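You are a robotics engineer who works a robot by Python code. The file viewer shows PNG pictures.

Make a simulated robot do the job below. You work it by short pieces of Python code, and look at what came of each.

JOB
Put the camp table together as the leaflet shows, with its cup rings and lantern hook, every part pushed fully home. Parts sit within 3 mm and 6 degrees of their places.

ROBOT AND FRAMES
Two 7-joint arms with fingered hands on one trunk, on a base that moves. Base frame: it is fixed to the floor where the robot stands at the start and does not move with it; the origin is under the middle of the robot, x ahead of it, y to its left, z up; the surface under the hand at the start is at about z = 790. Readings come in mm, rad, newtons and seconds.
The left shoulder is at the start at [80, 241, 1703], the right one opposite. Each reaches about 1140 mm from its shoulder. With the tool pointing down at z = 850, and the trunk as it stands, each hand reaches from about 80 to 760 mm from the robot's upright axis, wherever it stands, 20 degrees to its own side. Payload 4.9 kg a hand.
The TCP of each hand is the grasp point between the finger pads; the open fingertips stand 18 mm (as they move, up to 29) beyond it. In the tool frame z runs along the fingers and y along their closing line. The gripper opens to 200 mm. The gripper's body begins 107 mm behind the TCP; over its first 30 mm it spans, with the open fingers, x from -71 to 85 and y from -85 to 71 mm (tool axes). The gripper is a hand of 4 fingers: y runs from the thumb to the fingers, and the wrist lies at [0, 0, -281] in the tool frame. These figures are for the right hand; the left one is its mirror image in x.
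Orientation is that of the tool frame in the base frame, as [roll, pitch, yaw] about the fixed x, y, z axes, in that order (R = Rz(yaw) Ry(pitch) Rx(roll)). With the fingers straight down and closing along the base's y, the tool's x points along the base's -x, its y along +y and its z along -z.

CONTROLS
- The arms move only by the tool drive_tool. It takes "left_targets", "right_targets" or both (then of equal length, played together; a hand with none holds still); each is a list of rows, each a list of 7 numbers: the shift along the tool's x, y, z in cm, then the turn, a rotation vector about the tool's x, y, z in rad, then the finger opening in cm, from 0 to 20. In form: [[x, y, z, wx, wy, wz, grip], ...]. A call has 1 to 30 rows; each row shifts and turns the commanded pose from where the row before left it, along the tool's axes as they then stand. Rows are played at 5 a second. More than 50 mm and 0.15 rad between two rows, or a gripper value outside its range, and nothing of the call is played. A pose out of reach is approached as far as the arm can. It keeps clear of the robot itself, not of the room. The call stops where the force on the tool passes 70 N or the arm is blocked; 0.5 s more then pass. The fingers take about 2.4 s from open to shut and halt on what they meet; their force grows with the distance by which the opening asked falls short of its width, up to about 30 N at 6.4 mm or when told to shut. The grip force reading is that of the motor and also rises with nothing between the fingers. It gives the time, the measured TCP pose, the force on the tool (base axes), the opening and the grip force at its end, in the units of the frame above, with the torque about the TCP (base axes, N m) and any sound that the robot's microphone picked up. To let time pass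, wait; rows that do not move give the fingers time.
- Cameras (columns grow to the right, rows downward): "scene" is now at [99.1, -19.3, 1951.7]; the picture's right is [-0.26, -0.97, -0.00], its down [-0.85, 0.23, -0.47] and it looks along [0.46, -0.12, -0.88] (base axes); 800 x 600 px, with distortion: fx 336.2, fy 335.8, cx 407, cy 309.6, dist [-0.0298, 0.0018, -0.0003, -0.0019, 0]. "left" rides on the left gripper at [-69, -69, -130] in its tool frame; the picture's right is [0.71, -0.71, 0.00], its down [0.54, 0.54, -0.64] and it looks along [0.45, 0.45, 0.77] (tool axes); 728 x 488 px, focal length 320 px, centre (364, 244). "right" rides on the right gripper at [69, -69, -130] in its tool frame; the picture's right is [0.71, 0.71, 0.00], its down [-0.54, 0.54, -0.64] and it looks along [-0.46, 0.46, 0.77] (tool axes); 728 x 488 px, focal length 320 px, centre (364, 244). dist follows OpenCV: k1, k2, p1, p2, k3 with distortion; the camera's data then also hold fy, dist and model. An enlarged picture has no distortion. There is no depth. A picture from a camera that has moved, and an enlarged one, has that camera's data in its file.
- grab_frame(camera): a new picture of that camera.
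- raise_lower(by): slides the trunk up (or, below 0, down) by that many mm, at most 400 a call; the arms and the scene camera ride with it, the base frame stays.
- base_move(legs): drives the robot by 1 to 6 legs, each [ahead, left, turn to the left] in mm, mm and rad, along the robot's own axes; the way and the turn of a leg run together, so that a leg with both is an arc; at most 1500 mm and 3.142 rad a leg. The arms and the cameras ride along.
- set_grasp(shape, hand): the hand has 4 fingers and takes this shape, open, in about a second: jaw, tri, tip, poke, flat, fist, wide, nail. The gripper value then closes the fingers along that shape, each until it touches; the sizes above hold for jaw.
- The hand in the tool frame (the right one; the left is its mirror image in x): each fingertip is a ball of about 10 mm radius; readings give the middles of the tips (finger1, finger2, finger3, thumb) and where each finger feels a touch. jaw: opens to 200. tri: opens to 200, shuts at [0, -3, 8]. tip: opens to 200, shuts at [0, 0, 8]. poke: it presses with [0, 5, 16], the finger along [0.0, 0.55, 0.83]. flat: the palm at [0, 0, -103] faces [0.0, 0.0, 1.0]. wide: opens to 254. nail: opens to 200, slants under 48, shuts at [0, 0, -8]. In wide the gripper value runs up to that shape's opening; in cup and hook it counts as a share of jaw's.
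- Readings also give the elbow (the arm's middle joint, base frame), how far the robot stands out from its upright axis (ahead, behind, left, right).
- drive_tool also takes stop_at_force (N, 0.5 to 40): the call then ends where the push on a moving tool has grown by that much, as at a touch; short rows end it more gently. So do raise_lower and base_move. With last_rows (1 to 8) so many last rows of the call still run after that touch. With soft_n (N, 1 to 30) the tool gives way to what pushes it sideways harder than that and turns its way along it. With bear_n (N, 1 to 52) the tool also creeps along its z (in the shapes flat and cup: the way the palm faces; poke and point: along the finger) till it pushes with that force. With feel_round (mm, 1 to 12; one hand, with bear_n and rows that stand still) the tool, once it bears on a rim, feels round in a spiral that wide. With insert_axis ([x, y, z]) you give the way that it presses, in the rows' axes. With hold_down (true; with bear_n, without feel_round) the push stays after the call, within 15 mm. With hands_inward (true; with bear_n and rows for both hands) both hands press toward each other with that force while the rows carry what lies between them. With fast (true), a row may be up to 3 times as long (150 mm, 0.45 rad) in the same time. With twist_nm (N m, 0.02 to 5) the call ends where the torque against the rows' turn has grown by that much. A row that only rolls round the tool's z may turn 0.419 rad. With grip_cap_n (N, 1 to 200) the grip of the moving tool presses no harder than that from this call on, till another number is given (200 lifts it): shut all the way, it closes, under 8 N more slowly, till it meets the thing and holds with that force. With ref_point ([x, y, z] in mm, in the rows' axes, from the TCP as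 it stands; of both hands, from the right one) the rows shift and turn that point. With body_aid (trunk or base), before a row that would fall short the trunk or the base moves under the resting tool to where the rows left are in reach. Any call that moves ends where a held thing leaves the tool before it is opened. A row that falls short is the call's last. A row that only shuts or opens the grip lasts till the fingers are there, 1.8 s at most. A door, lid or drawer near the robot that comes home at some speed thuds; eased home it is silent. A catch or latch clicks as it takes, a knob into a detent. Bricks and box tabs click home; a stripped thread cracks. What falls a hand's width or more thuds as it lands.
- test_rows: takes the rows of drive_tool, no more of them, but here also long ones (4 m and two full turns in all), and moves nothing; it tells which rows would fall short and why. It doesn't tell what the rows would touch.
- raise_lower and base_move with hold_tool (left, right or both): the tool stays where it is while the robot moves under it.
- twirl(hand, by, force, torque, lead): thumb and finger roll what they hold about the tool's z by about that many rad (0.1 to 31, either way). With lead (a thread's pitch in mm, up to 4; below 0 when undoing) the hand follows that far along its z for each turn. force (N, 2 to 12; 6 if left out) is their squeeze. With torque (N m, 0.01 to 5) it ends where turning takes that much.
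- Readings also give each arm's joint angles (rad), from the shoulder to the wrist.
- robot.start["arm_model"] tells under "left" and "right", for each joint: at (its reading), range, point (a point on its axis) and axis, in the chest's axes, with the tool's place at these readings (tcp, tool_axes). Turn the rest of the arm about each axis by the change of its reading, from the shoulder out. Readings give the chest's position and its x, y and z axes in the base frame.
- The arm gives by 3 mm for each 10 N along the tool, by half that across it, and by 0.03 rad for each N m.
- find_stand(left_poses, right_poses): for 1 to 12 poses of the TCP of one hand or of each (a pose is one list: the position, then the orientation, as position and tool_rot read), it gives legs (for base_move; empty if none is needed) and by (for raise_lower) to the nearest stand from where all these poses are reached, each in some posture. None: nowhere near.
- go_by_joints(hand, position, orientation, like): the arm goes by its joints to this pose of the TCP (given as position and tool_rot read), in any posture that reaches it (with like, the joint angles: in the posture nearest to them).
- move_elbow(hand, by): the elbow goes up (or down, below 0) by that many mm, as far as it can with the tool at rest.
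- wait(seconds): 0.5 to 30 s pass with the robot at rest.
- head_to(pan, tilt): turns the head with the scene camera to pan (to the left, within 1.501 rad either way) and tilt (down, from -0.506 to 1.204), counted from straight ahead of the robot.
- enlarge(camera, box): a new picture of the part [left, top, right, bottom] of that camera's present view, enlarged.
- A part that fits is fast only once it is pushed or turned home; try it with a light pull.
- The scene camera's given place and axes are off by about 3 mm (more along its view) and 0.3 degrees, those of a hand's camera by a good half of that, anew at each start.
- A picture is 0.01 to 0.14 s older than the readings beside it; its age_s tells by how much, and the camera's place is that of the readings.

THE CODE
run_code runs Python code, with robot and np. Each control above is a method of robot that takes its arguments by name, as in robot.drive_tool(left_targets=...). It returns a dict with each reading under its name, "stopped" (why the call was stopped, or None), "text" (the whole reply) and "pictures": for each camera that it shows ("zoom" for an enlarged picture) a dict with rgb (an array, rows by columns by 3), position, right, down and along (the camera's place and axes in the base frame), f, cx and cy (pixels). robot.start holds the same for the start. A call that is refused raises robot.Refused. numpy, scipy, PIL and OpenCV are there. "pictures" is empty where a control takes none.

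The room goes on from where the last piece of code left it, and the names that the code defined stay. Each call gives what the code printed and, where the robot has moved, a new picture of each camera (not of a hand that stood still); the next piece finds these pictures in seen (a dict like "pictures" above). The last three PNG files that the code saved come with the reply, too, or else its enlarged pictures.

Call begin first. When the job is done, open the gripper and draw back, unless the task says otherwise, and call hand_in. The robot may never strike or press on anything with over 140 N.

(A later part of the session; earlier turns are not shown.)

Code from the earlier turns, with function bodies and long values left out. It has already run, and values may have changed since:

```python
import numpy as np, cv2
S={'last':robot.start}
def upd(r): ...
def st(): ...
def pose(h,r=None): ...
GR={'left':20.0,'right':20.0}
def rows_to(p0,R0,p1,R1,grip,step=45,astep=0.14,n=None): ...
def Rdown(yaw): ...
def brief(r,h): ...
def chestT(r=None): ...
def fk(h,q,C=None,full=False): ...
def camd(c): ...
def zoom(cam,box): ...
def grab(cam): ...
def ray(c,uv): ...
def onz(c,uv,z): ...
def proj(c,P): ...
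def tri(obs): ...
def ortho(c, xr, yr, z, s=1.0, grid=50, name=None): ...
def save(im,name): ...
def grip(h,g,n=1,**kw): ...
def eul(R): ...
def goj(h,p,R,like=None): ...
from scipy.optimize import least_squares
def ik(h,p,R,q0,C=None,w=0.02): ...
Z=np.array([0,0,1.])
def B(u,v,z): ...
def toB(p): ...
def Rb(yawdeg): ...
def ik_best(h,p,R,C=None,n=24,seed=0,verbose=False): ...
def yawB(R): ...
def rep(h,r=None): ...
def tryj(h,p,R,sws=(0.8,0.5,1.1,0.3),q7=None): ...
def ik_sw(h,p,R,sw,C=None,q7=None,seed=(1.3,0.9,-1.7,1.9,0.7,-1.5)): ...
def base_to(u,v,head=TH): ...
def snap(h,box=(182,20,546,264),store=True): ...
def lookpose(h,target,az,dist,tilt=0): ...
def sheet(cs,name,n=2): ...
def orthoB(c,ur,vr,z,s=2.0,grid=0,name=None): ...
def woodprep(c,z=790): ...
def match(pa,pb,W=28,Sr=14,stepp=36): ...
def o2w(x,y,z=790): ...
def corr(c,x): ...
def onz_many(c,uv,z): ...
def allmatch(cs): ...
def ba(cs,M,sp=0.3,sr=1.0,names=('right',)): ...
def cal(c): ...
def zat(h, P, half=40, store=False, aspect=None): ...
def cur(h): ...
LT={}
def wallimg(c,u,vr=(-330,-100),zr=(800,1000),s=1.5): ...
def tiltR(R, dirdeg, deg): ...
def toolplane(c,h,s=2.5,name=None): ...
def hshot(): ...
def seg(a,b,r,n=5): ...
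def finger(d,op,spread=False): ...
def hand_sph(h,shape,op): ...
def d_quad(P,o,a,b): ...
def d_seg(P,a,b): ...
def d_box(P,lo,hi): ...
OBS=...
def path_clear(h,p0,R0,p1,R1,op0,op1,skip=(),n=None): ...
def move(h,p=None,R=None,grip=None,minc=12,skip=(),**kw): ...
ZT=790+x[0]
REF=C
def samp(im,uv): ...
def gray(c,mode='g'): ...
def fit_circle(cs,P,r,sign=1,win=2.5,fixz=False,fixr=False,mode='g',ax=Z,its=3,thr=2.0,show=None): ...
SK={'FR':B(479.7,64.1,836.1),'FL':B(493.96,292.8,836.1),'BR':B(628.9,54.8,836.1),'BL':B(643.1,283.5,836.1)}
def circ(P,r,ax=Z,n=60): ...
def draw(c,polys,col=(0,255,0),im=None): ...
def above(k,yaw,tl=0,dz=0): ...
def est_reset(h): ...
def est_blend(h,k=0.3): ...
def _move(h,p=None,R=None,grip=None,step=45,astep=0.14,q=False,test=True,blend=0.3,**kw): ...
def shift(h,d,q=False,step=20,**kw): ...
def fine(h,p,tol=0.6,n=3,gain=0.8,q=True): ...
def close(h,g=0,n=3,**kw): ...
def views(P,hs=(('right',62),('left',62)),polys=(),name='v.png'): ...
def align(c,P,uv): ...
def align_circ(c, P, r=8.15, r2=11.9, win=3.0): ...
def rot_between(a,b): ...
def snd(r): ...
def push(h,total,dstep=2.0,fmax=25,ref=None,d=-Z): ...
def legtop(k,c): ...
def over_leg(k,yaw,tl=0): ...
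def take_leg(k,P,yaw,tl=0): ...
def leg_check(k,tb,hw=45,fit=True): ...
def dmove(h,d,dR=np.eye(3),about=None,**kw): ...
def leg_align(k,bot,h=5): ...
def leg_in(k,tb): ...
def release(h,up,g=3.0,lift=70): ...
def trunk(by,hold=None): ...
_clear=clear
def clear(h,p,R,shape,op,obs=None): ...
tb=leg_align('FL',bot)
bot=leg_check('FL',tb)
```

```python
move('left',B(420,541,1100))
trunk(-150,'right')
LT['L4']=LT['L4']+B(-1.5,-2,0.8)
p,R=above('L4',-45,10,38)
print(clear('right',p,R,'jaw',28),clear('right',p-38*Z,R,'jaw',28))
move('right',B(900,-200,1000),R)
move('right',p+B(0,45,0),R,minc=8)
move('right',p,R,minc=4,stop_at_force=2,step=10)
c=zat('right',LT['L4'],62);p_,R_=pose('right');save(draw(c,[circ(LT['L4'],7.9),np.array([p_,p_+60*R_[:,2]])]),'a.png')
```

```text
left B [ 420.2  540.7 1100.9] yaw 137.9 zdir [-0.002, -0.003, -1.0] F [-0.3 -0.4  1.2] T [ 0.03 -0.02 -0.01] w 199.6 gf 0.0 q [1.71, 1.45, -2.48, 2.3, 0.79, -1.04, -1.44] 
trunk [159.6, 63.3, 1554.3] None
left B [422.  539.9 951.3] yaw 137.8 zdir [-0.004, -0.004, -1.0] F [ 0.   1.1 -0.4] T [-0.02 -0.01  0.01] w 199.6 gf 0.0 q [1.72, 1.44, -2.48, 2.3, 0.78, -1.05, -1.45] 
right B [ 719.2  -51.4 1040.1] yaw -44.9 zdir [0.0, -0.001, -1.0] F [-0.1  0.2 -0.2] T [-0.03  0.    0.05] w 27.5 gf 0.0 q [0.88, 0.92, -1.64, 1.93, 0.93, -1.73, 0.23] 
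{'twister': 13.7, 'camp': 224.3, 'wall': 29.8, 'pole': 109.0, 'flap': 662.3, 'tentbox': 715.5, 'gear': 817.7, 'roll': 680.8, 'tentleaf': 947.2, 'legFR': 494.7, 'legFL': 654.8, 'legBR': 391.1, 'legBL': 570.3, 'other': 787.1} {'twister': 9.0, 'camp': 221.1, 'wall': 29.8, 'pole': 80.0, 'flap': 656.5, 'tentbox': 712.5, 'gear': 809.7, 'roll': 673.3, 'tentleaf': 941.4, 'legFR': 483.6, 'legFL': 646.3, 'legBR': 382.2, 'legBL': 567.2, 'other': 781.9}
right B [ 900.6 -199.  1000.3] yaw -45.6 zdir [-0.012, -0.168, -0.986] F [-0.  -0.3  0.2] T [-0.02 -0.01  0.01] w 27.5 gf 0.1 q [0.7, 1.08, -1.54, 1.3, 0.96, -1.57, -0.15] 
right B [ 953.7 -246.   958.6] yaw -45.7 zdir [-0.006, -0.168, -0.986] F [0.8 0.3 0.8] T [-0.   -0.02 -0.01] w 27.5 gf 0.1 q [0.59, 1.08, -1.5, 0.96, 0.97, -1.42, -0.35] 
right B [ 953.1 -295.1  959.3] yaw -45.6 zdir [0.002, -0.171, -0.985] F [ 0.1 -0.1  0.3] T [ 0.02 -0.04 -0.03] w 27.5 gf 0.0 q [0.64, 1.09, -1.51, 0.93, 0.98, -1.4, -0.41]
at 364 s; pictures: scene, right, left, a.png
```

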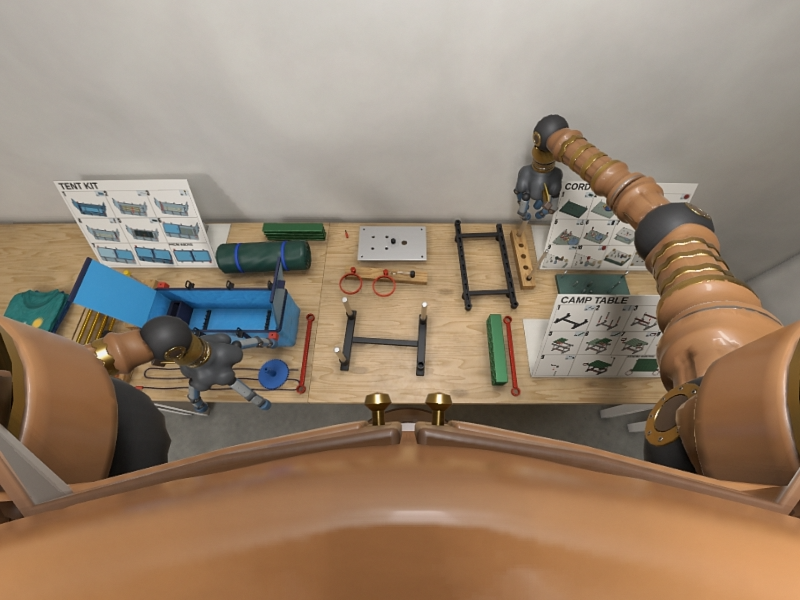

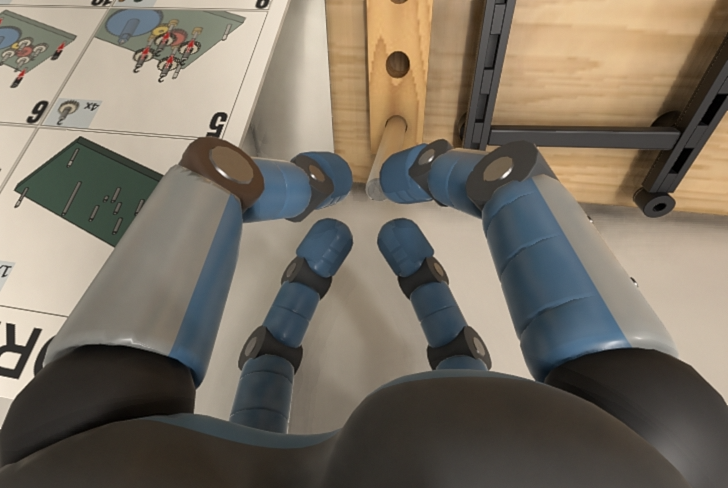

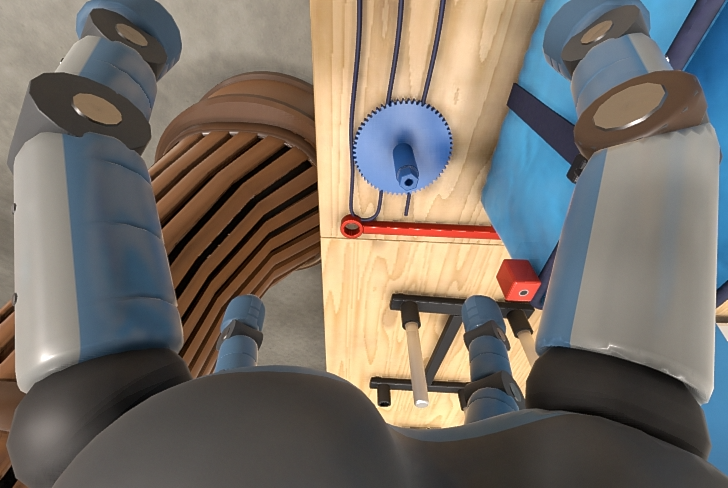

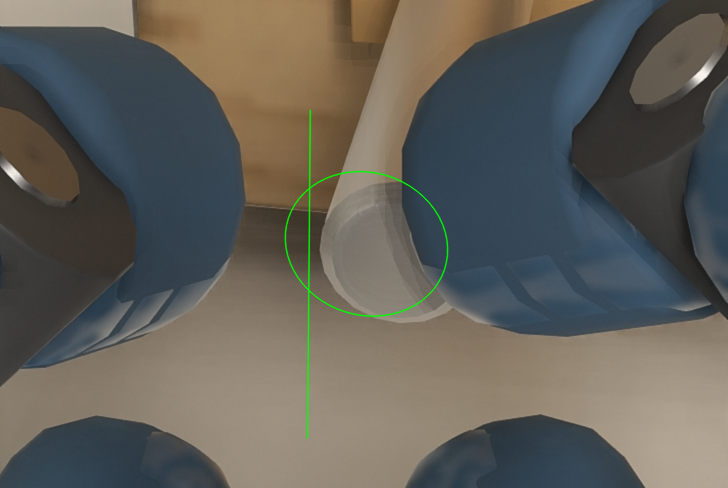

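```python
P=onz(c,(399,252),927.3);print(toB(P))
r=take_leg('L4',P,-45,10)
move('right',B(935,-220,1010),minc=4)
move('right',B(720,-60,1085),Rb(-45))
trunk(150,'right')
move('right',B(480,60,1085),Rb(-45))
move('left',B(405,430,1050),Rb(138))
move('left',B(440,300,1030),Rb(145))
move('right',SK['FR']+Z*142,Rb(-45),skip=('legFR',),stop_at_force=4);st()
views(SK['FR']+20*Z,polys=[circ(SK['FR'],11.9)]);
```

```text
[ 953.66 -291.8   927.3 ]
right B [ 953.8 -290.2  958.5] yaw -45.7 zdir [0.003, -0.173, -0.985] F [ 0.1 -0.5 -0.2] T [ 0.04 -0.04 -0.02] w 27.5 gf 0.0 q [0.63, 1.09, -1.51, 0.93, 0.98, -1.4, -0.41] 
right B [ 953.9 -291.2  919.6] yaw -45.7 zdir [0.001, -0.172, -0.985] F [0.4 0.2 1. ] T [-0.02  0.    0.  ] w 27.5 gf 0.0 q [0.59, 1.06, -1.5, 0.83, 0.96, -1.33, -0.45] 
right B [ 953.  -291.   920.1] yaw -45.7 zdir [0.001, -0.172, -0.985] F [ 0.4 -0.1 -0.1] T [ 0.01  0.   -0.02] w 27.5 gf 0.0 q [0.59, 1.06, -1.5, 0.83, 0.96, -1.33, -0.44] 
right B [ 953.1 -290.9  920. ] yaw -45.6 zdir [0.002, -0.171, -0.985] F [ 0.5  1.1 -0.6] T [0.02 0.01 0.  ] w 10.5 gf 16.3 q [0.59, 1.05, -1.5, 0.83, 0.96, -1.33, -0.44] 
   tips [[14.0, -0.5, 8.5], [-0.1, 14.3, 8.0], [-15.6, -0.2, 8.2], [0.5, -14.5, 8.1]]
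[[7.5, -0.1, 9.0], [-0.2, 7.3, 9.2], [-9.0, 0.1, 7.1], [-0.5, -8.8, 7.0]]
right B [ 952.9 -290.6  939.5] yaw -45.3 zdir [0.003, -0.175, -0.985] F [ 0.4 -0.4  0.5] T [0.03 0.02 0.01] w 11.2 gf 20.1 q [0.62, 1.08, -1.52, 0.9, 0.97, -1.36, -0.42] 
right B [ 952.  -290.5  965.2] yaw -45.3 zdir [0.005, -0.176, -0.984] F [ 0.3  0.1 -0.2] T [-0.01  0.02  0.03] w 11.2 gf 19.9 q [0.64, 1.1, -1.51, 0.96, 0.97, -1.41, -0.4] 
right B [ 935.3 -218.5 1009.5] yaw -45.3 zdir [0.006, -0.179, -0.984] F [1.2 0.  0.5] T [ 0.01 -0.01 -0.01] w 11.2 gf 20.3 q [0.65, 1.12, -1.52, 1.18, 0.97, -1.54, -0.23] 
right B [ 720.5  -61.5 1084.2] yaw -45.1 zdir [0.0, -0.005, -1.0] F [-0.4  0.4 -0.1] T [ 0.03  0.03 -0.03] w 11.2 gf 19.7 q [0.88, 1.02, -1.62, 1.99, 1.04, -1.74, 0.29] 
trunk [159.9, 64.8, 1701.2] None
left B [ 421.2  539.6 1101.5] yaw 137.9 zdir [-0.004, -0.001, -1.0] F [ 0.5  0.2 -0.1] T [0.01 0.   0.  ] w 199.6 gf 0.0 q [1.72, 1.45, -2.47, 2.3, 0.79, -1.05, -1.45] 
right B [ 720.1  -61.4 1083.7] yaw -44.9 zdir [-0.0, -0.003, -1.0] F [-0.  -1.  -0.2] T [-0.01  0.04  0.04] w 11.5 gf 19.8 q [0.91, 0.9, -1.81, 1.78, 0.86, -1.52, 0.19] 
right B [ 477.8   59.2 1084.9] yaw -44.9 zdir [0.001, -0.005, -1.0] F [0.3 0.4 0.2] T [-0.03 -0.02 -0.03] w 10.8 gf 19.8 q [0.98, 0.72, -2.19, 2.19, 0.56, -1.7, 0.65] 
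left B [ 403.   429.7 1050.1] yaw 137.9 zdir [-0.002, -0.003, -1.0] F [0.4 1.1 0.3] T [0.02 0.03 0.  ] w 199.6 gf 0.3 q [1.86, 1.08, -2.56, 2.31, 0.52, -1.34, -1.46] 
left B [ 440.2  299.4 1029.2] yaw 144.7 zdir [0.002, -0.001, -1.0] F [ 0.2 -0.3 -0.2] T [ 0.01 -0.01  0.  ] w 199.6 gf 0.1 q [1.52, 0.88, -2.53, 2.23, 0.46, -1.47, -1.04] 
right B [477.3  63.3 978.7] yaw -45.0 zdir [-0.003, 0.002, -1.0] F [-0.1 -0.2 -0.1] T [ 0.01 -0.01  0.01] w 11.2 gf 19.9 q [0.97, 0.68, -2.3, 1.95, 0.49, -1.47, 0.61]
at 391 s; pictures: scene, right, left, v.png
```

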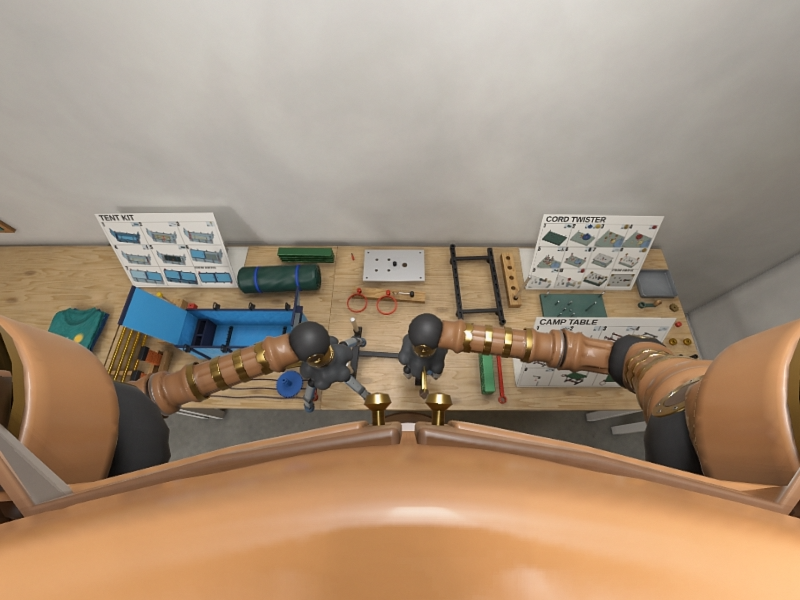

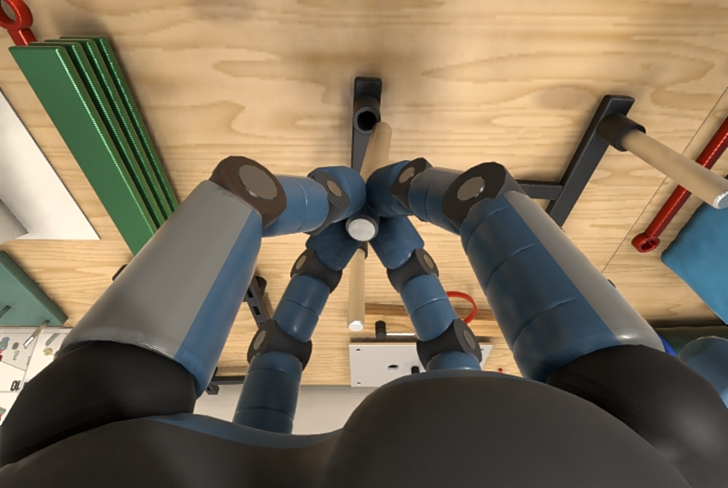

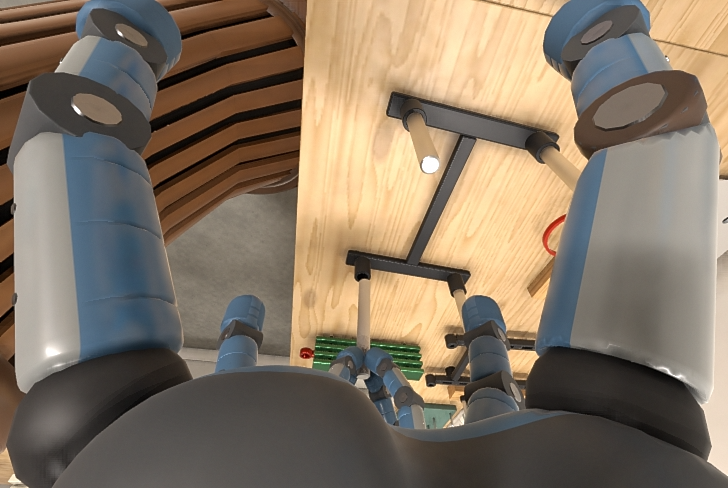

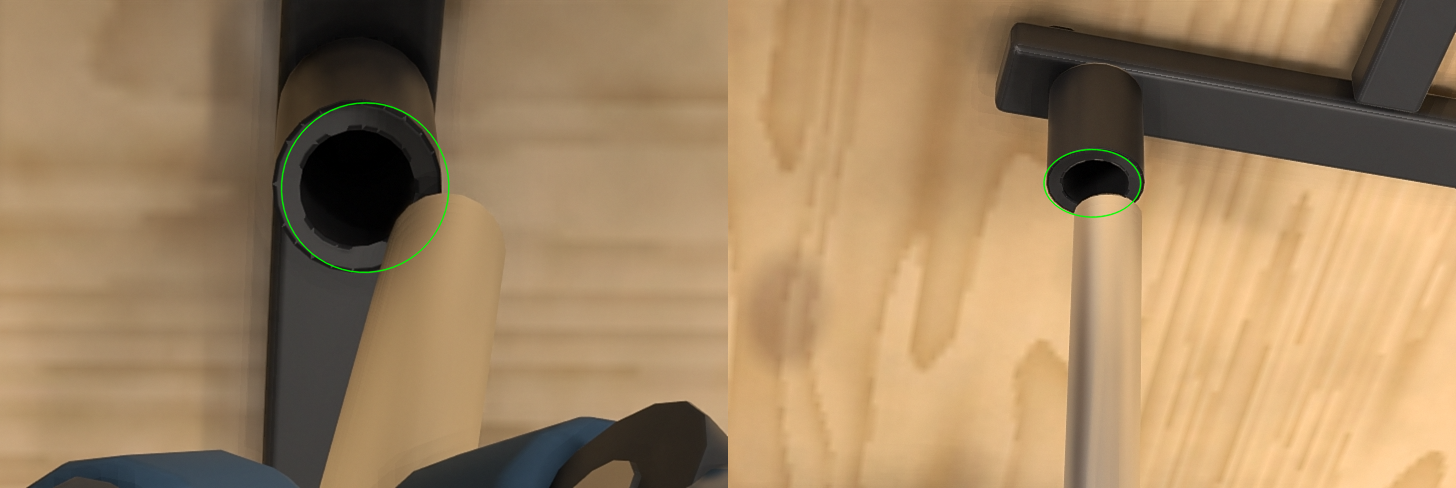

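```python
p_,R_=pose('right')
bot=leg_check('FR',R_.T@B(5,13,-122))
tb=leg_align('FR',bot,7);st()
bot=leg_check('FR',tb)
```

```text
align [array([-1.23, -0.22]), array([0.72, 0.  ])]
score 27.116287
end - mouth [ 1.44 10.75 20.59]
lean deg 6.159880558121848
right B [480.9  64.5 966.3] yaw -45.3 zdir [-0.032, -0.102, -0.994] F [0.6 0.3 0.3] T [-0.02 -0.01 -0.02] w 11.4 gf 19.5 q [0.88, 0.62, -2.22, 1.86, 0.5, -1.57, 0.6] 
align [array([-0.74, -0.21]), array([ 0.9 , -0.18])]
score 50.0
end - mouth [0.26 0.97 7.58]
at 392 s; pictures: scene, right, v.png
```

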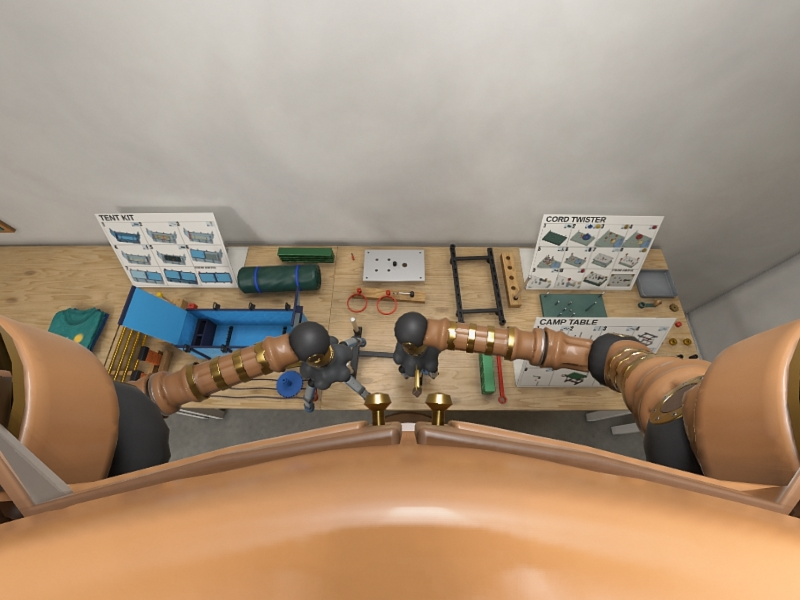

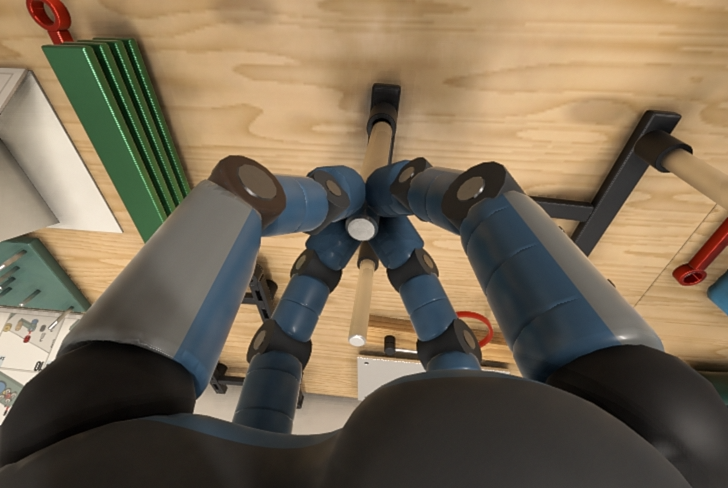

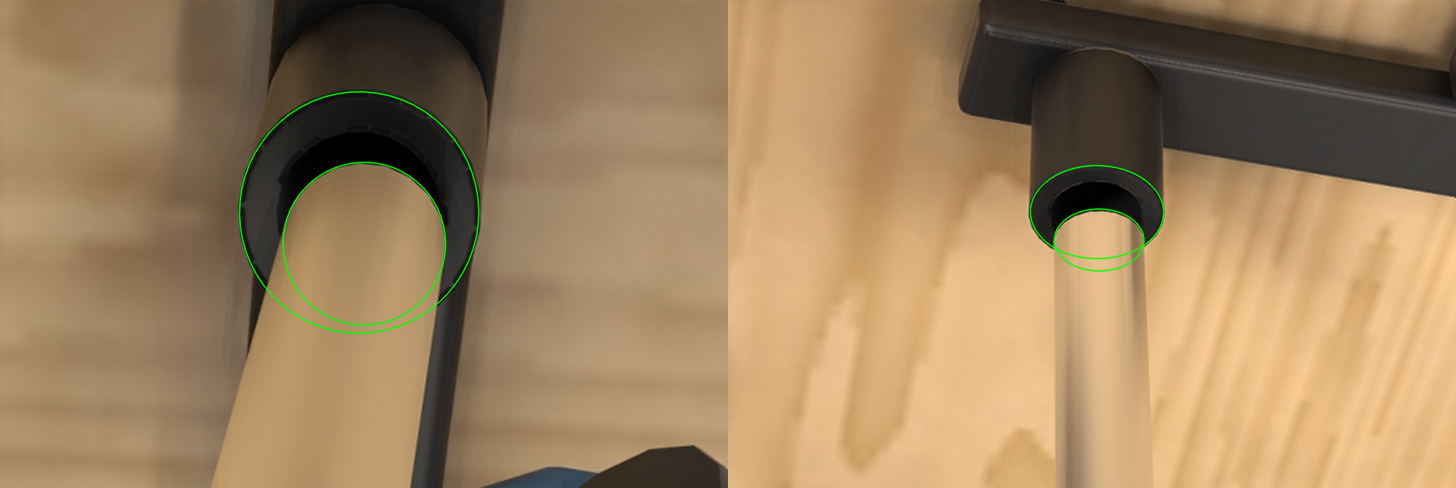

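```python
shift('right',(SK['FR']-bot)*[1,1,0]*0.8)
if leg_in('FR',tb):
    release('right',7.0)
    BR_=[]
    move('right',B(470,-90,1000),Rb(-90),grip=20);grip('right',20,4)
    for p,R in [lookpose('right',B(525,-200,800),-90,300,15),lookpose('right',B(525,-205,800),-45,400,20)]:
        try:
            move('right',p,R);st();BR_.append(zat('right',B(525,-205,800),170))
        except RuntimeError as e:print(e)
    sheet(BR_,'v.png')
```

```text
right B [481.   64.4 965.8] yaw -45.2 zdir [-0.03, -0.102, -0.994] F [ 0.9  0.1 -0.7] T [0. 0. 0.] w 10.9 gf 20.0 q [0.88, 0.62, -2.22, 1.86, 0.5, -1.57, 0.6] 
right B [481.4  65.1 938.3] yaw -45.1 zdir [-0.029, -0.102, -0.994] F [-0.3 -0.5 -0.8] T [ 0.02 -0.01  0.  ] w 11.0 gf 20.1 q [0.87, 0.61, -2.23, 1.8, 0.48, -1.51, 0.59] 
[  2.29  -0.14 -20.52]
  z -22.5 F [-0.1  0.1 -0.1] T [0. 0. 0.] w 11.1 
  z -26.3 F [-0.   0.2 -0.1] T [ 0.02  0.01 -0.01] w 11.8 
  z -27.0 F [ 0.1  0.1 -0.3] T [-0.02 -0.01 -0.02] w 11.5 
  z -30.1 F [-1.1  0.3  0.2] T [-0.02 -0.01 -0.01] w 11.5 
   >> heard: snap
  z -30.4 F [-1.2  0.1  6.3] T [ 0.01 -0.01 -0.04] w 11.8 
  z -30.6 F [-1.5 -0.8 12.7] T [-0.05  0.02  0.02] w 10.8 
  z -30.6 F [-1.3 -0.5 18.3] T [-0.06  0.   -0.04] w 11.3 
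right B [480.   64.6 927.3] yaw -45.1 zdir [-0.028, -0.101, -0.994] F [-0.8 -0.  -1.2] T [-0.02 -0.04  0.01] w 31.0 gf 0.1 q [0.87, 0.6, -2.24, 1.77, 0.48, -1.49, 0.59] 
   tips [[25.4, 0.4, 7.9], [0.7, 24.8, 7.6], [-24.7, -0.7, 7.4], [-0.6, -25.0, 8.2]]
right B [481.7  65.1 997.5] yaw -45.1 zdir [-0.026, -0.1, -0.995] F [-0.1  1.5 -0.7] T [-0.01  0.02  0.  ] w 30.6 gf 0.1 q [0.88, 0.64, -2.2, 1.94, 0.52, -1.63, 0.62] 
right B [ 472.   -90.5 1000.4] yaw -90.0 zdir [-0.004, -0.0, -1.0] F [ 0.4 -0.1  0.7] T [-0.01 -0.    0.01] w 180.3 gf 0.1 q [1.48, 0.83, -2.47, 2.12, 0.48, -1.44, 1.1] 
too close: {'camp': -15.0}
right B [ 533.5 -214.3 1043.3] yaw -88.4 zdir [-0.243, 0.242, -0.94] F [-0.2 -0.6  0.3] T [0.01 0.01 0.03] w 199.2 gf 0.0 q [1.51, 0.99, -2.14, 1.9, 1.17, -1.38, 0.59]
at 413 s; pictures: scene, right, v.png
```

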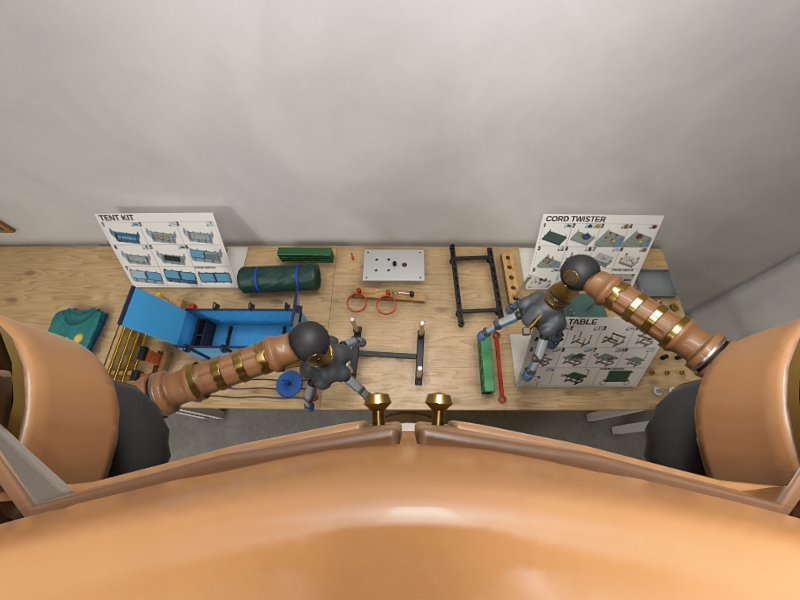

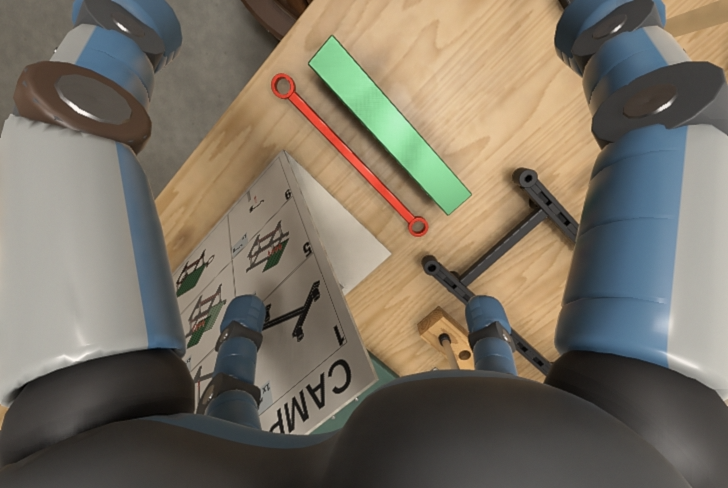

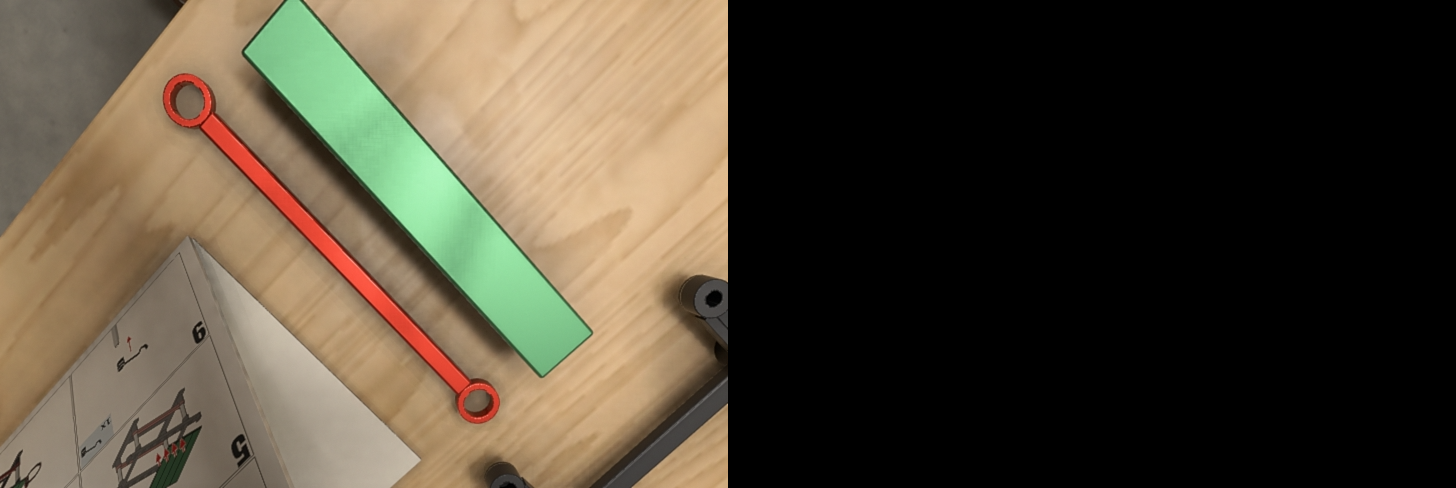

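```python
REFP=[woodprep(c,ZT) for c in REF]
def loc(c,verbose=True,sp=1.2,sr=3.0):
    pc=woodprep(c,ZT);A=[];Bw=[]
    for pr in REFP:
        m=match(pc,pr,W=22,stepp=24)
        if len(m): A.append(proj(c,o2w(m[:,0],m[:,1],ZT)));Bw.append(o2w(m[:,2],m[:,3],ZT))
    if not A or sum(len(a) for a in A)<6:
        print('loc: no matches');return c
    A=np.vstack(A);Bw=np.vstack(Bw);w=np.sqrt(min(1,150/len(A)))
    def f(x):
        d=(onz_many(corr(c,x),A,ZT)-Bw)[:,:2].ravel()/0.2
        return np.r_[w*np.sign(d)*np.sqrt(2*(np.sqrt(1+d*d)-1)),x/np.array([sp]*3+[sr]*3)]
    s=least_squares(f,np.zeros(6));d=corr(c,s.x)
    if verbose:print('loc n',len(A),'corr',s.x,'med',np.median(np.linalg.norm(onz_many(d,A,ZT)-Bw,axis=1)).round(2))
    return d
move('right',B(470,-150,1040),Rb(-60))
move('right',B(400,-170,960),Rb(-45));st();BR_.append(zat('right',B(520,-200,800),150))
move('right',B(380,-140,900),tiltR(Rb(-45),0,30));st();BR_.append(zat('right',B(470,-190,810),100))
BR_=[loc(c) for c in BR_]
sheet(BR_[1:],'v.png')
```

```text
right B [ 472.  -149.2 1040.4] yaw -59.7 zdir [-0.0, -0.003, -1.0] F [0.3 0.1 0.7] T [-0.02 -0.01  0.  ] w 199.2 gf 0.0 q [1.44, 1.03, -2.45, 2.22, 0.59, -1.35, 0.63] 
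Traceback (most recent call last):
  File "code61", line 18, in <module>
    move('right',B(400,-170,960),Rb(-45));st();BR_.append(zat('right',B(520,-200,800),150))
    ~~~~^^^^^^^^^^^^^^^^^^^^^^^^^^^^^^^^^
  File "code34", line 22, in move
    return _move(h,p,R,grip,**kw)
  File "code41", line 17, in _move
    if not t.startswith('every row is in reach'): raise RuntimeError('not in reach: '+t)
                                                  ^^^^^^^^^^^^^^^^^^^^^^^^^^^^^^^^^^^^^^
RuntimeError: not in reach: right hand would fall short: row 2, 3 (row 2: joint 3 at its end (1 is at the shoulder); short by 19.0 mm and 0.052 rad; another posture of the arm reaches the last pose; with body_aid the robot looks for a place from which the rows are in reach)
right fingertips at the last pose, as now bent (base frame): [[288.0, -172.0, 952.0], [438.0, -213.0, 952.0], [398.0, -363.0, 952.0], [248.0, -322.0, 952.0]]
at 414 s; pictures: scene, right
```

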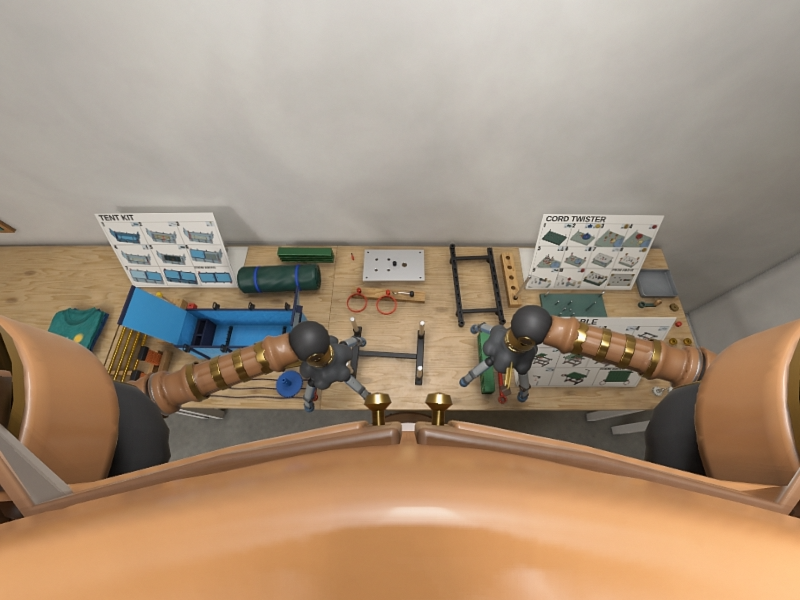

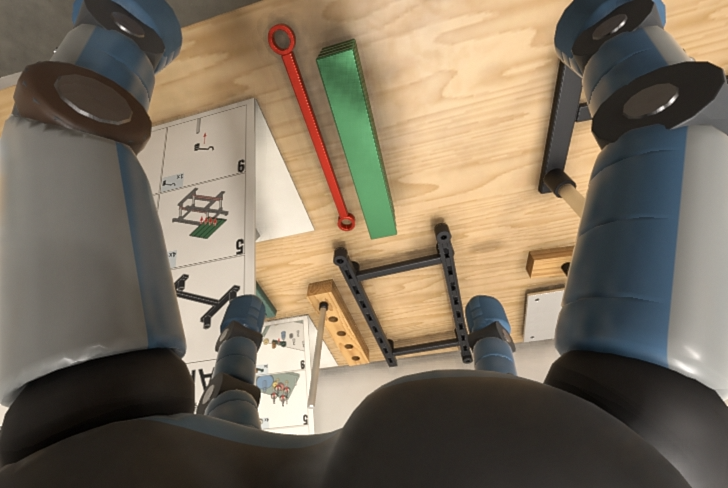

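```python
BR_.append(zat('right',B(525,-200,800),160))
base_to(55,100);est_reset('left');est_reset('right')
move('right',B(400,-170,960),Rb(-45));st();BR_.append(zat('right',B(520,-200,800),150))
try:
    move('right',B(350,-150,880),tiltR(Rb(-45),0,25));st();BR_.append(zat('right',B(470,-190,810),90))
except RuntimeError as e:print(e)
BR_=[loc(c) for c in BR_]
sheet(BR_[1:],'v.png')
```

```text
robot B [48.07 99.95  0.  ] -15.29797312999298 None
right B [ 402.  -168.   958.7] yaw -44.8 zdir [-0.006, -0.003, -1.0] F [-0.3  0.   0.3] T [-0.02 -0.01  0.01] w 199.2 gf 0.0 q [1.33, 1.03, -2.51, 2.0, 0.59, -1.15, 0.4] 
not in reach: right hand would fall short: row 1, 2, 3, 4 (row 1: joint 3 at its end (1 is at the shoulder); short by 6.0 mm and 0.035 rad; another posture of the arm reaches the last pose; with body_aid the robot looks for a place from which the rows are in reach)
right fingertips at the last pose, as now bent (base frame): [[255.0, -143.0, 839.0], [392.0, -180.0, 905.0], [351.0, -330.0, 905.0], [215.0, -294.0, 839.0]]
loc n 368 corr [ 1.08 -0.56 -0.29 -0.12 -0.06  2.47] med 0.17
loc n 554 corr [ 1.22  0.37  0.31  1.36  0.88 -0.58] med 0.13
loc n 413 corr [ 1.45  0.91  0.16 -1.62  0.04 -0.35] med 0.13
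at 417 s; pictures: scene, right, left, v.png
```

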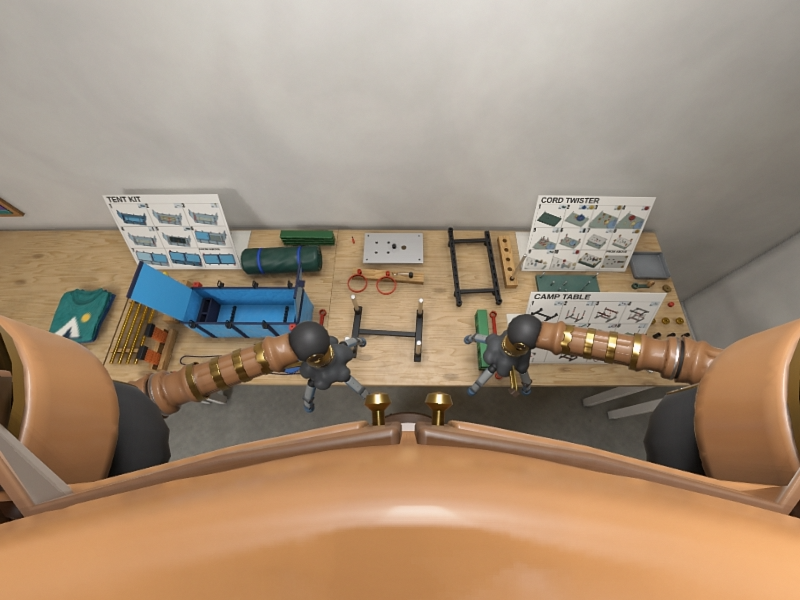

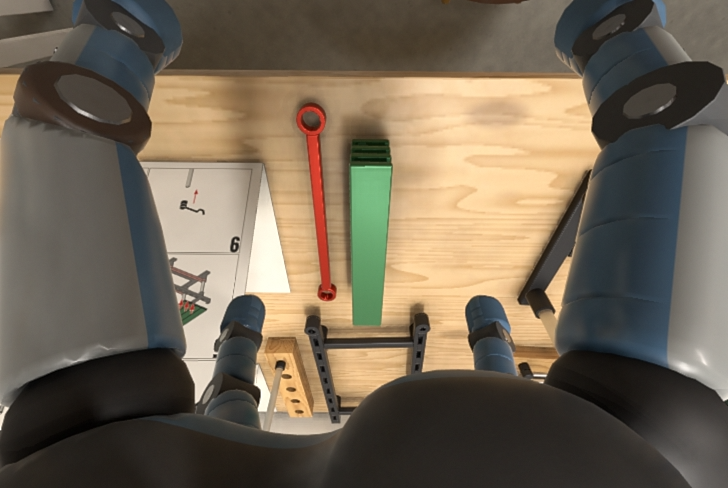

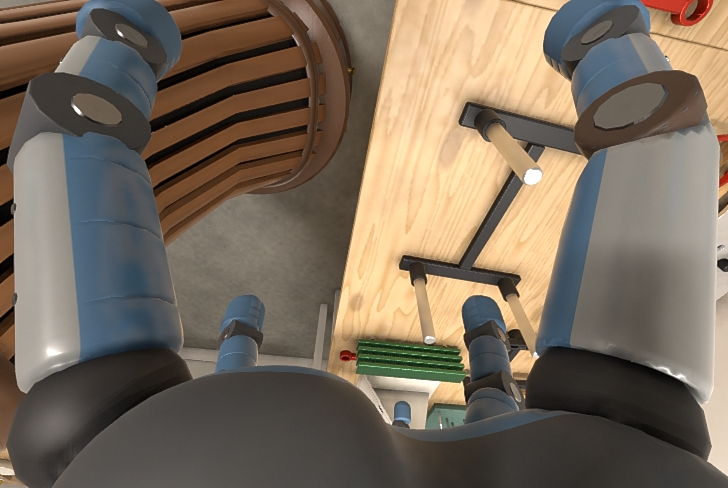

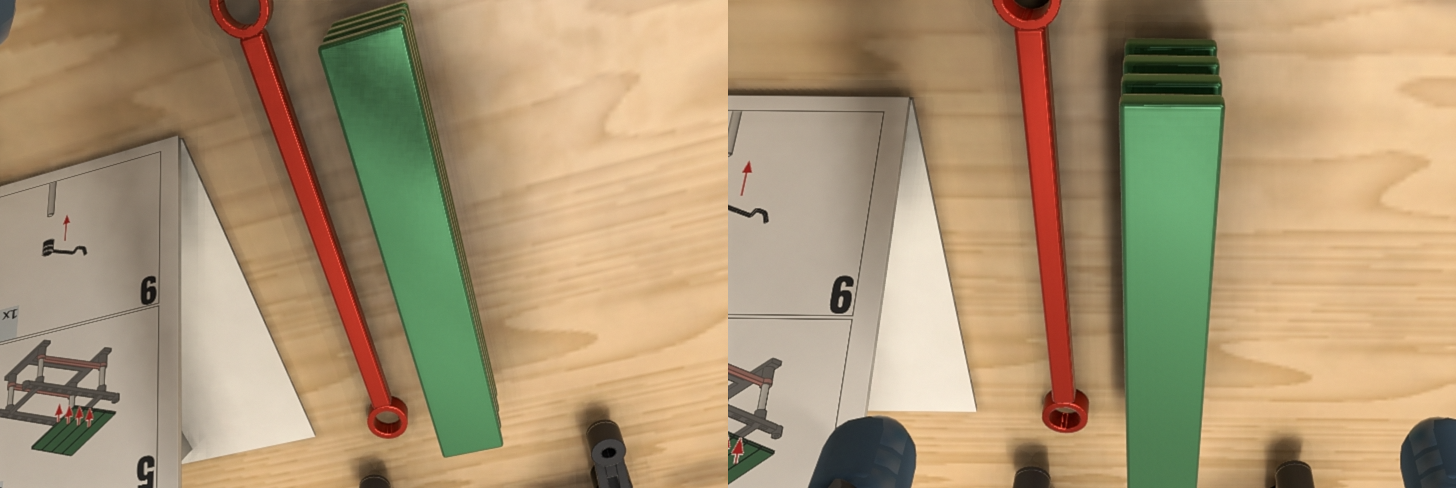

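```python
b0,b1,b2=BR_
b3=loc(zat('right',B(430,-210,800),62))
for k,o in {'ring far':[(b0,(479,402)),(b1,(388,421)),(b2,(337,416))],'slat NR':[(b0,(243,52)),(b1,(319,48)),(b2,(392,105))],'slat NL':[(b1,(405,25)),(b2,(496,106))],'slat FR':[(b0,(542,377)),(b1,(444,457))],'slat FL':[(b0,(593,333)),(b1,(502,446))],
 'leaf corner':[(b0,(190,237)),(b1,(179,137)),(b2,(183,98))],'leaf base far':[(b0,(421,461)),(b1,(315,435)),(b2,(248,411))]}.items():
    P,e=tri(o);print(k,toB(P),e)
Pf,_=tri([(b0,(479,402)),(b1,(388,421)),(b2,(337,416))])
Pn=onz(b0,(188,100),Pf[2]);print(toB(Pn),np.linalg.norm(Pn-Pf))
ims=[orthoB(b0,(385,675),(-290,-130),Pf[2],3,10),orthoB(b1,(385,675),(-290,-130),Pf[2],3,10)]
save(np.hstack(ims),'o.png');save(b3['rgb'][::-1,::-1],'b3.png')
```

```text
loc: no matches
ring far [ 638.41 -219.19  801.71] [0.22, 0.03, 0.23]
slat NR [ 426.64 -181.33  854.04] [0.47, 0.36, 0.5]
slat NL [ 427.41 -147.71  852.93] [0.15, 0.15]
slat FR [ 633.14 -182.47  854.75] [0.12, 0.12]
slat FL [ 633.77 -149.74  854.36] [0.1, 0.1]
leaf corner [ 453.45 -270.29  794.91] [0.14, 0.36, 0.49]
leaf base far [ 644.66 -271.31  792.49] [0.52, 0.74, 0.47]
[ 409.36 -217.27  801.71] 229.0660620396091
at 417 s; pictures: o.png, b3.png
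```

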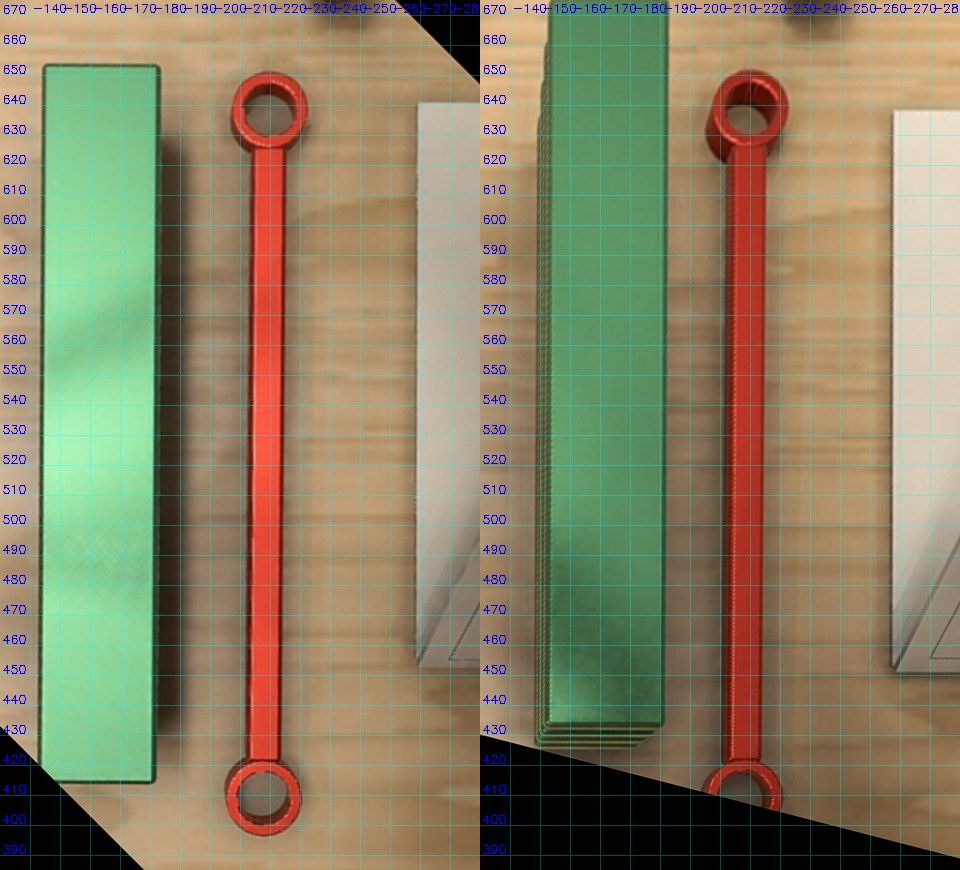

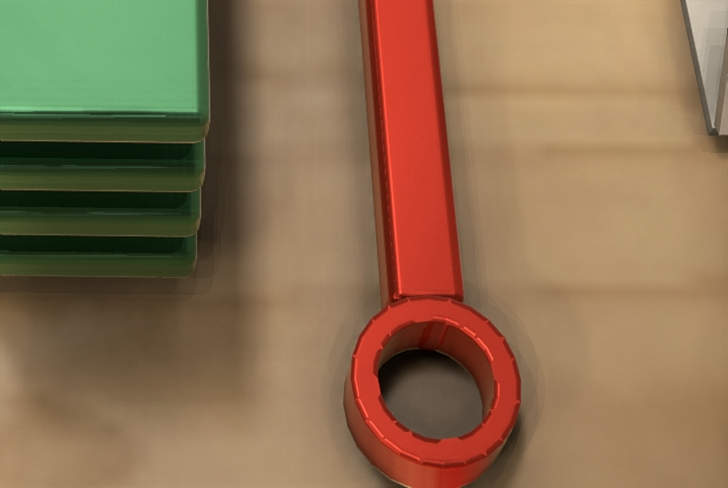

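```python
OBS['stackR']=lambda P:d_box(P,[426,-183,791],[634,-147,854.5])
def shape(h,s,g=None):
    upd(robot.set_grasp(shape=s,hand=h));GR[h]=20
    if g is not None: close(h,g,2)
g=B(408.5,-217.3,811.5)
for yaw in (0,180):
    print(yaw,{k:v for k,v in clear('right',g,Rb(yaw),'tip',40).items() if v<60})
move('right',B(390,-170,980),Rb(0))
shape('right','tip',4.0)
move('right',g+120*Z,Rb(0))
move('right',g+35*Z,Rb(0),minc=3,stop_at_force=3);st()
c=loc(zat('right',g-10*Z,90));p_,R_=pose('right')
save(draw(c,[circ(B(409.4,-217.3,801.7),12.5),np.array([p_,p_+60*R_[:,2]])]),'a.png')
```

```text
0 {'camp': 31.7, 'stackR': 3.5}
180 {'camp': 31.7, 'stackR': 3.5}
right B [ 391.3 -169.5  979.1] yaw -0.2 zdir [-0.003, -0.003, -1.0] F [ 0.2 -0.3 -1. ] T [-0.02 -0.01 -0.03] w 199.2 gf 0.0 q [1.22, 1.15, -2.56, 2.07, 0.6, -1.08, -0.22] 
right B [ 390.8 -169.   980. ] yaw -0.2 zdir [-0.003, -0.002, -1.0] F [ 0.7 -0.4 -0.2] T [-0.06  0.02 -0.02] w 39.7 gf 0.1 q [1.22, 1.15, -2.56, 2.08, 0.6, -1.08, -0.21] 
   tips [[145.6, -0.3, -14.4], [0.2, 29.5, 8.2], [-146.4, -0.2, -14.2], [0.6, -29.1, 8.1]]
right B [ 409.2 -218.4  930.5] yaw -0.1 zdir [-0.007, 0.001, -1.0] F [ 0.  -0.1  0.3] T [-0.   -0.02 -0.02] w 40.1 gf 0.1 q [1.3, 1.11, -2.56, 1.9, 0.64, -0.98, -0.4] 
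right B [ 408.7 -216.   846.6] yaw -0.2 zdir [-0.005, -0.003, -1.0] F [ 0.9 -0.1  0.7] T [ 0.03  0.02 -0.02] w 40.1 gf 0.0 q [1.35, 0.94, -2.56, 1.67, 0.6, -0.92, -0.53] 
loc: no matches
at 429 s; pictures: scene, right, a.png
```

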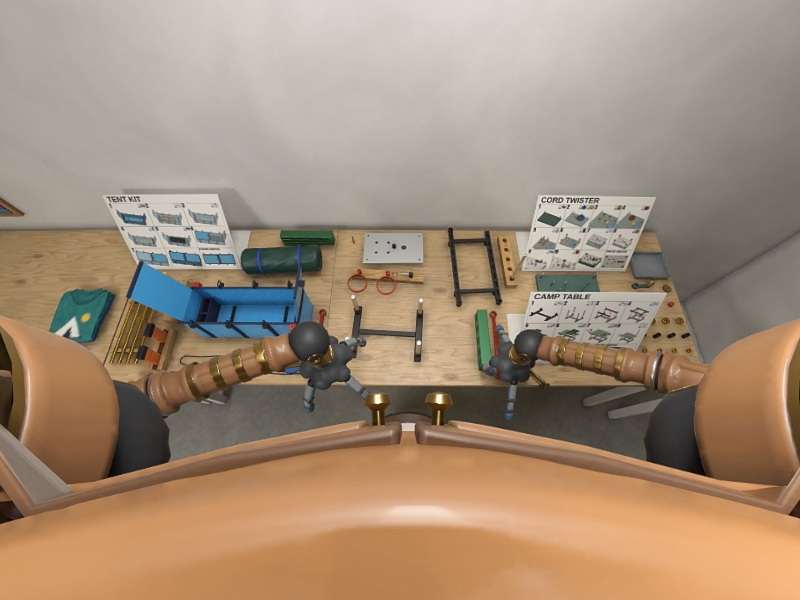

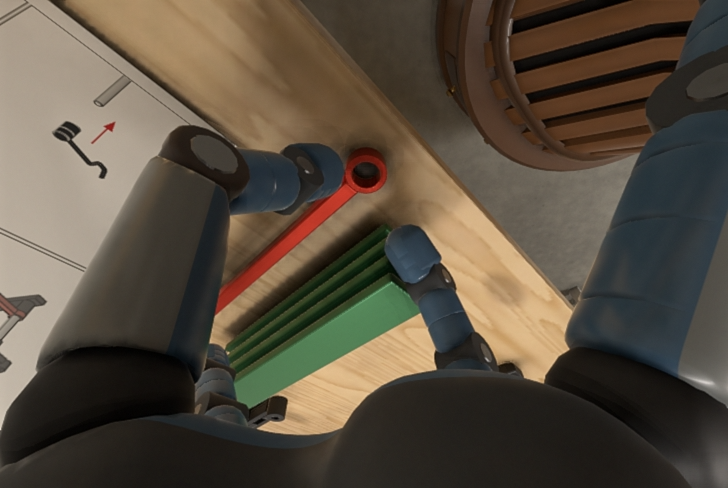

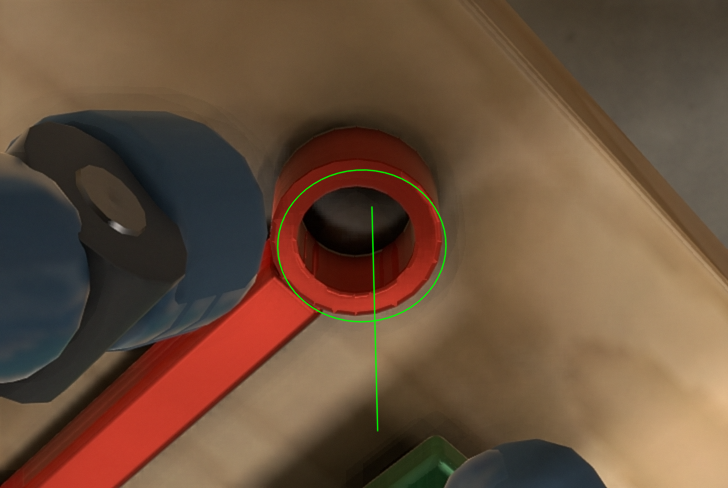

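```python
MOUNT={}
for h in ('right','left'):
    st();cc=cur(h);p_,R_=pose(h);MOUNT[h]=(R_.T@(cc['p']-p_),R_.T@cc['R']);print(h,MOUNT[h][0],MOUNT[h][1].T.round(4).tolist())
def tool_of(c):
    o,Rm=MOUNT[c['cam']];R=c['R']@Rm.T;return c['p']-R@o,R
Pr=onz(c,(357,240),801.7);pt,Rt=tool_of(c);print(toB(Pr),toB(pt))
e=(Pr-pt)*[1,1,0]
shift('right',e+B(-0.3,0,0))
def touch(h,d=-Z,dist=30,f=2.0,step=2.0):
    r=shift(h,d*dist,step=step,stop_at_force=f);return r
shift('right',[0,0,-26],step=6,stop_at_force=2)
r=touch('right',dist=14,step=1.0);print(r['right_fingertips'],r.get('right_touch'))
```

```text
right [  63.68  -68.84 -128.24] [[0.7107, 0.7036, 0.0022], [-0.5376, 0.5451, -0.6434], [-0.4538, 0.456, 0.7655]]
left [ -65.5   -66.35 -130.33] [[0.7056, -0.7087, -0.0021], [0.5417, 0.5413, -0.6432], [0.457, 0.4527, 0.7657]]
[ 408.88 -218.75  801.7 ] [ 408.96 -215.71  846.71]
right B [ 407.4 -221.5  847.6] yaw -0.1 zdir [-0.004, -0.001, -1.0] F [ 0.4  0.3 -0.6] T [ 0.01  0.01 -0.02] w 40.1 gf 0.1 q [1.35, 0.94, -2.56, 1.67, 0.6, -0.91, -0.54] 
right B [ 408.8 -220.1  821.2] yaw -0.1 zdir [-0.005, -0.001, -1.0] F [ 0.3  0.5 -0.8] T [-0.02 -0.01  0.01] w 40.1 gf 0.0 q [1.34, 0.89, -2.56, 1.59, 0.59, -0.88, -0.56] 
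right B [ 408.4 -220.1  809.6] yaw -0.1 zdir [-0.004, -0.003, -1.0] F [ 0.7 -0.2  0.7] T [ 0.01 -0.02 -0.01] w 40.9 gf 0.1 q [1.34, 0.88, -2.56, 1.55, 0.59, -0.86, -0.57] STOP:stopped in row 12 (right hand): the force on the tool changed by as much as was asked; the commanded pose now lies on the row's line, as far along as the tool got
[[145.9, 0.1, -13.2], [0.2, 29.5, 8.2], [-146.4, -0.2, -14.2], [-0.8, -29.6, 8.0]] None
at 435 s; pictures: scene, right
```

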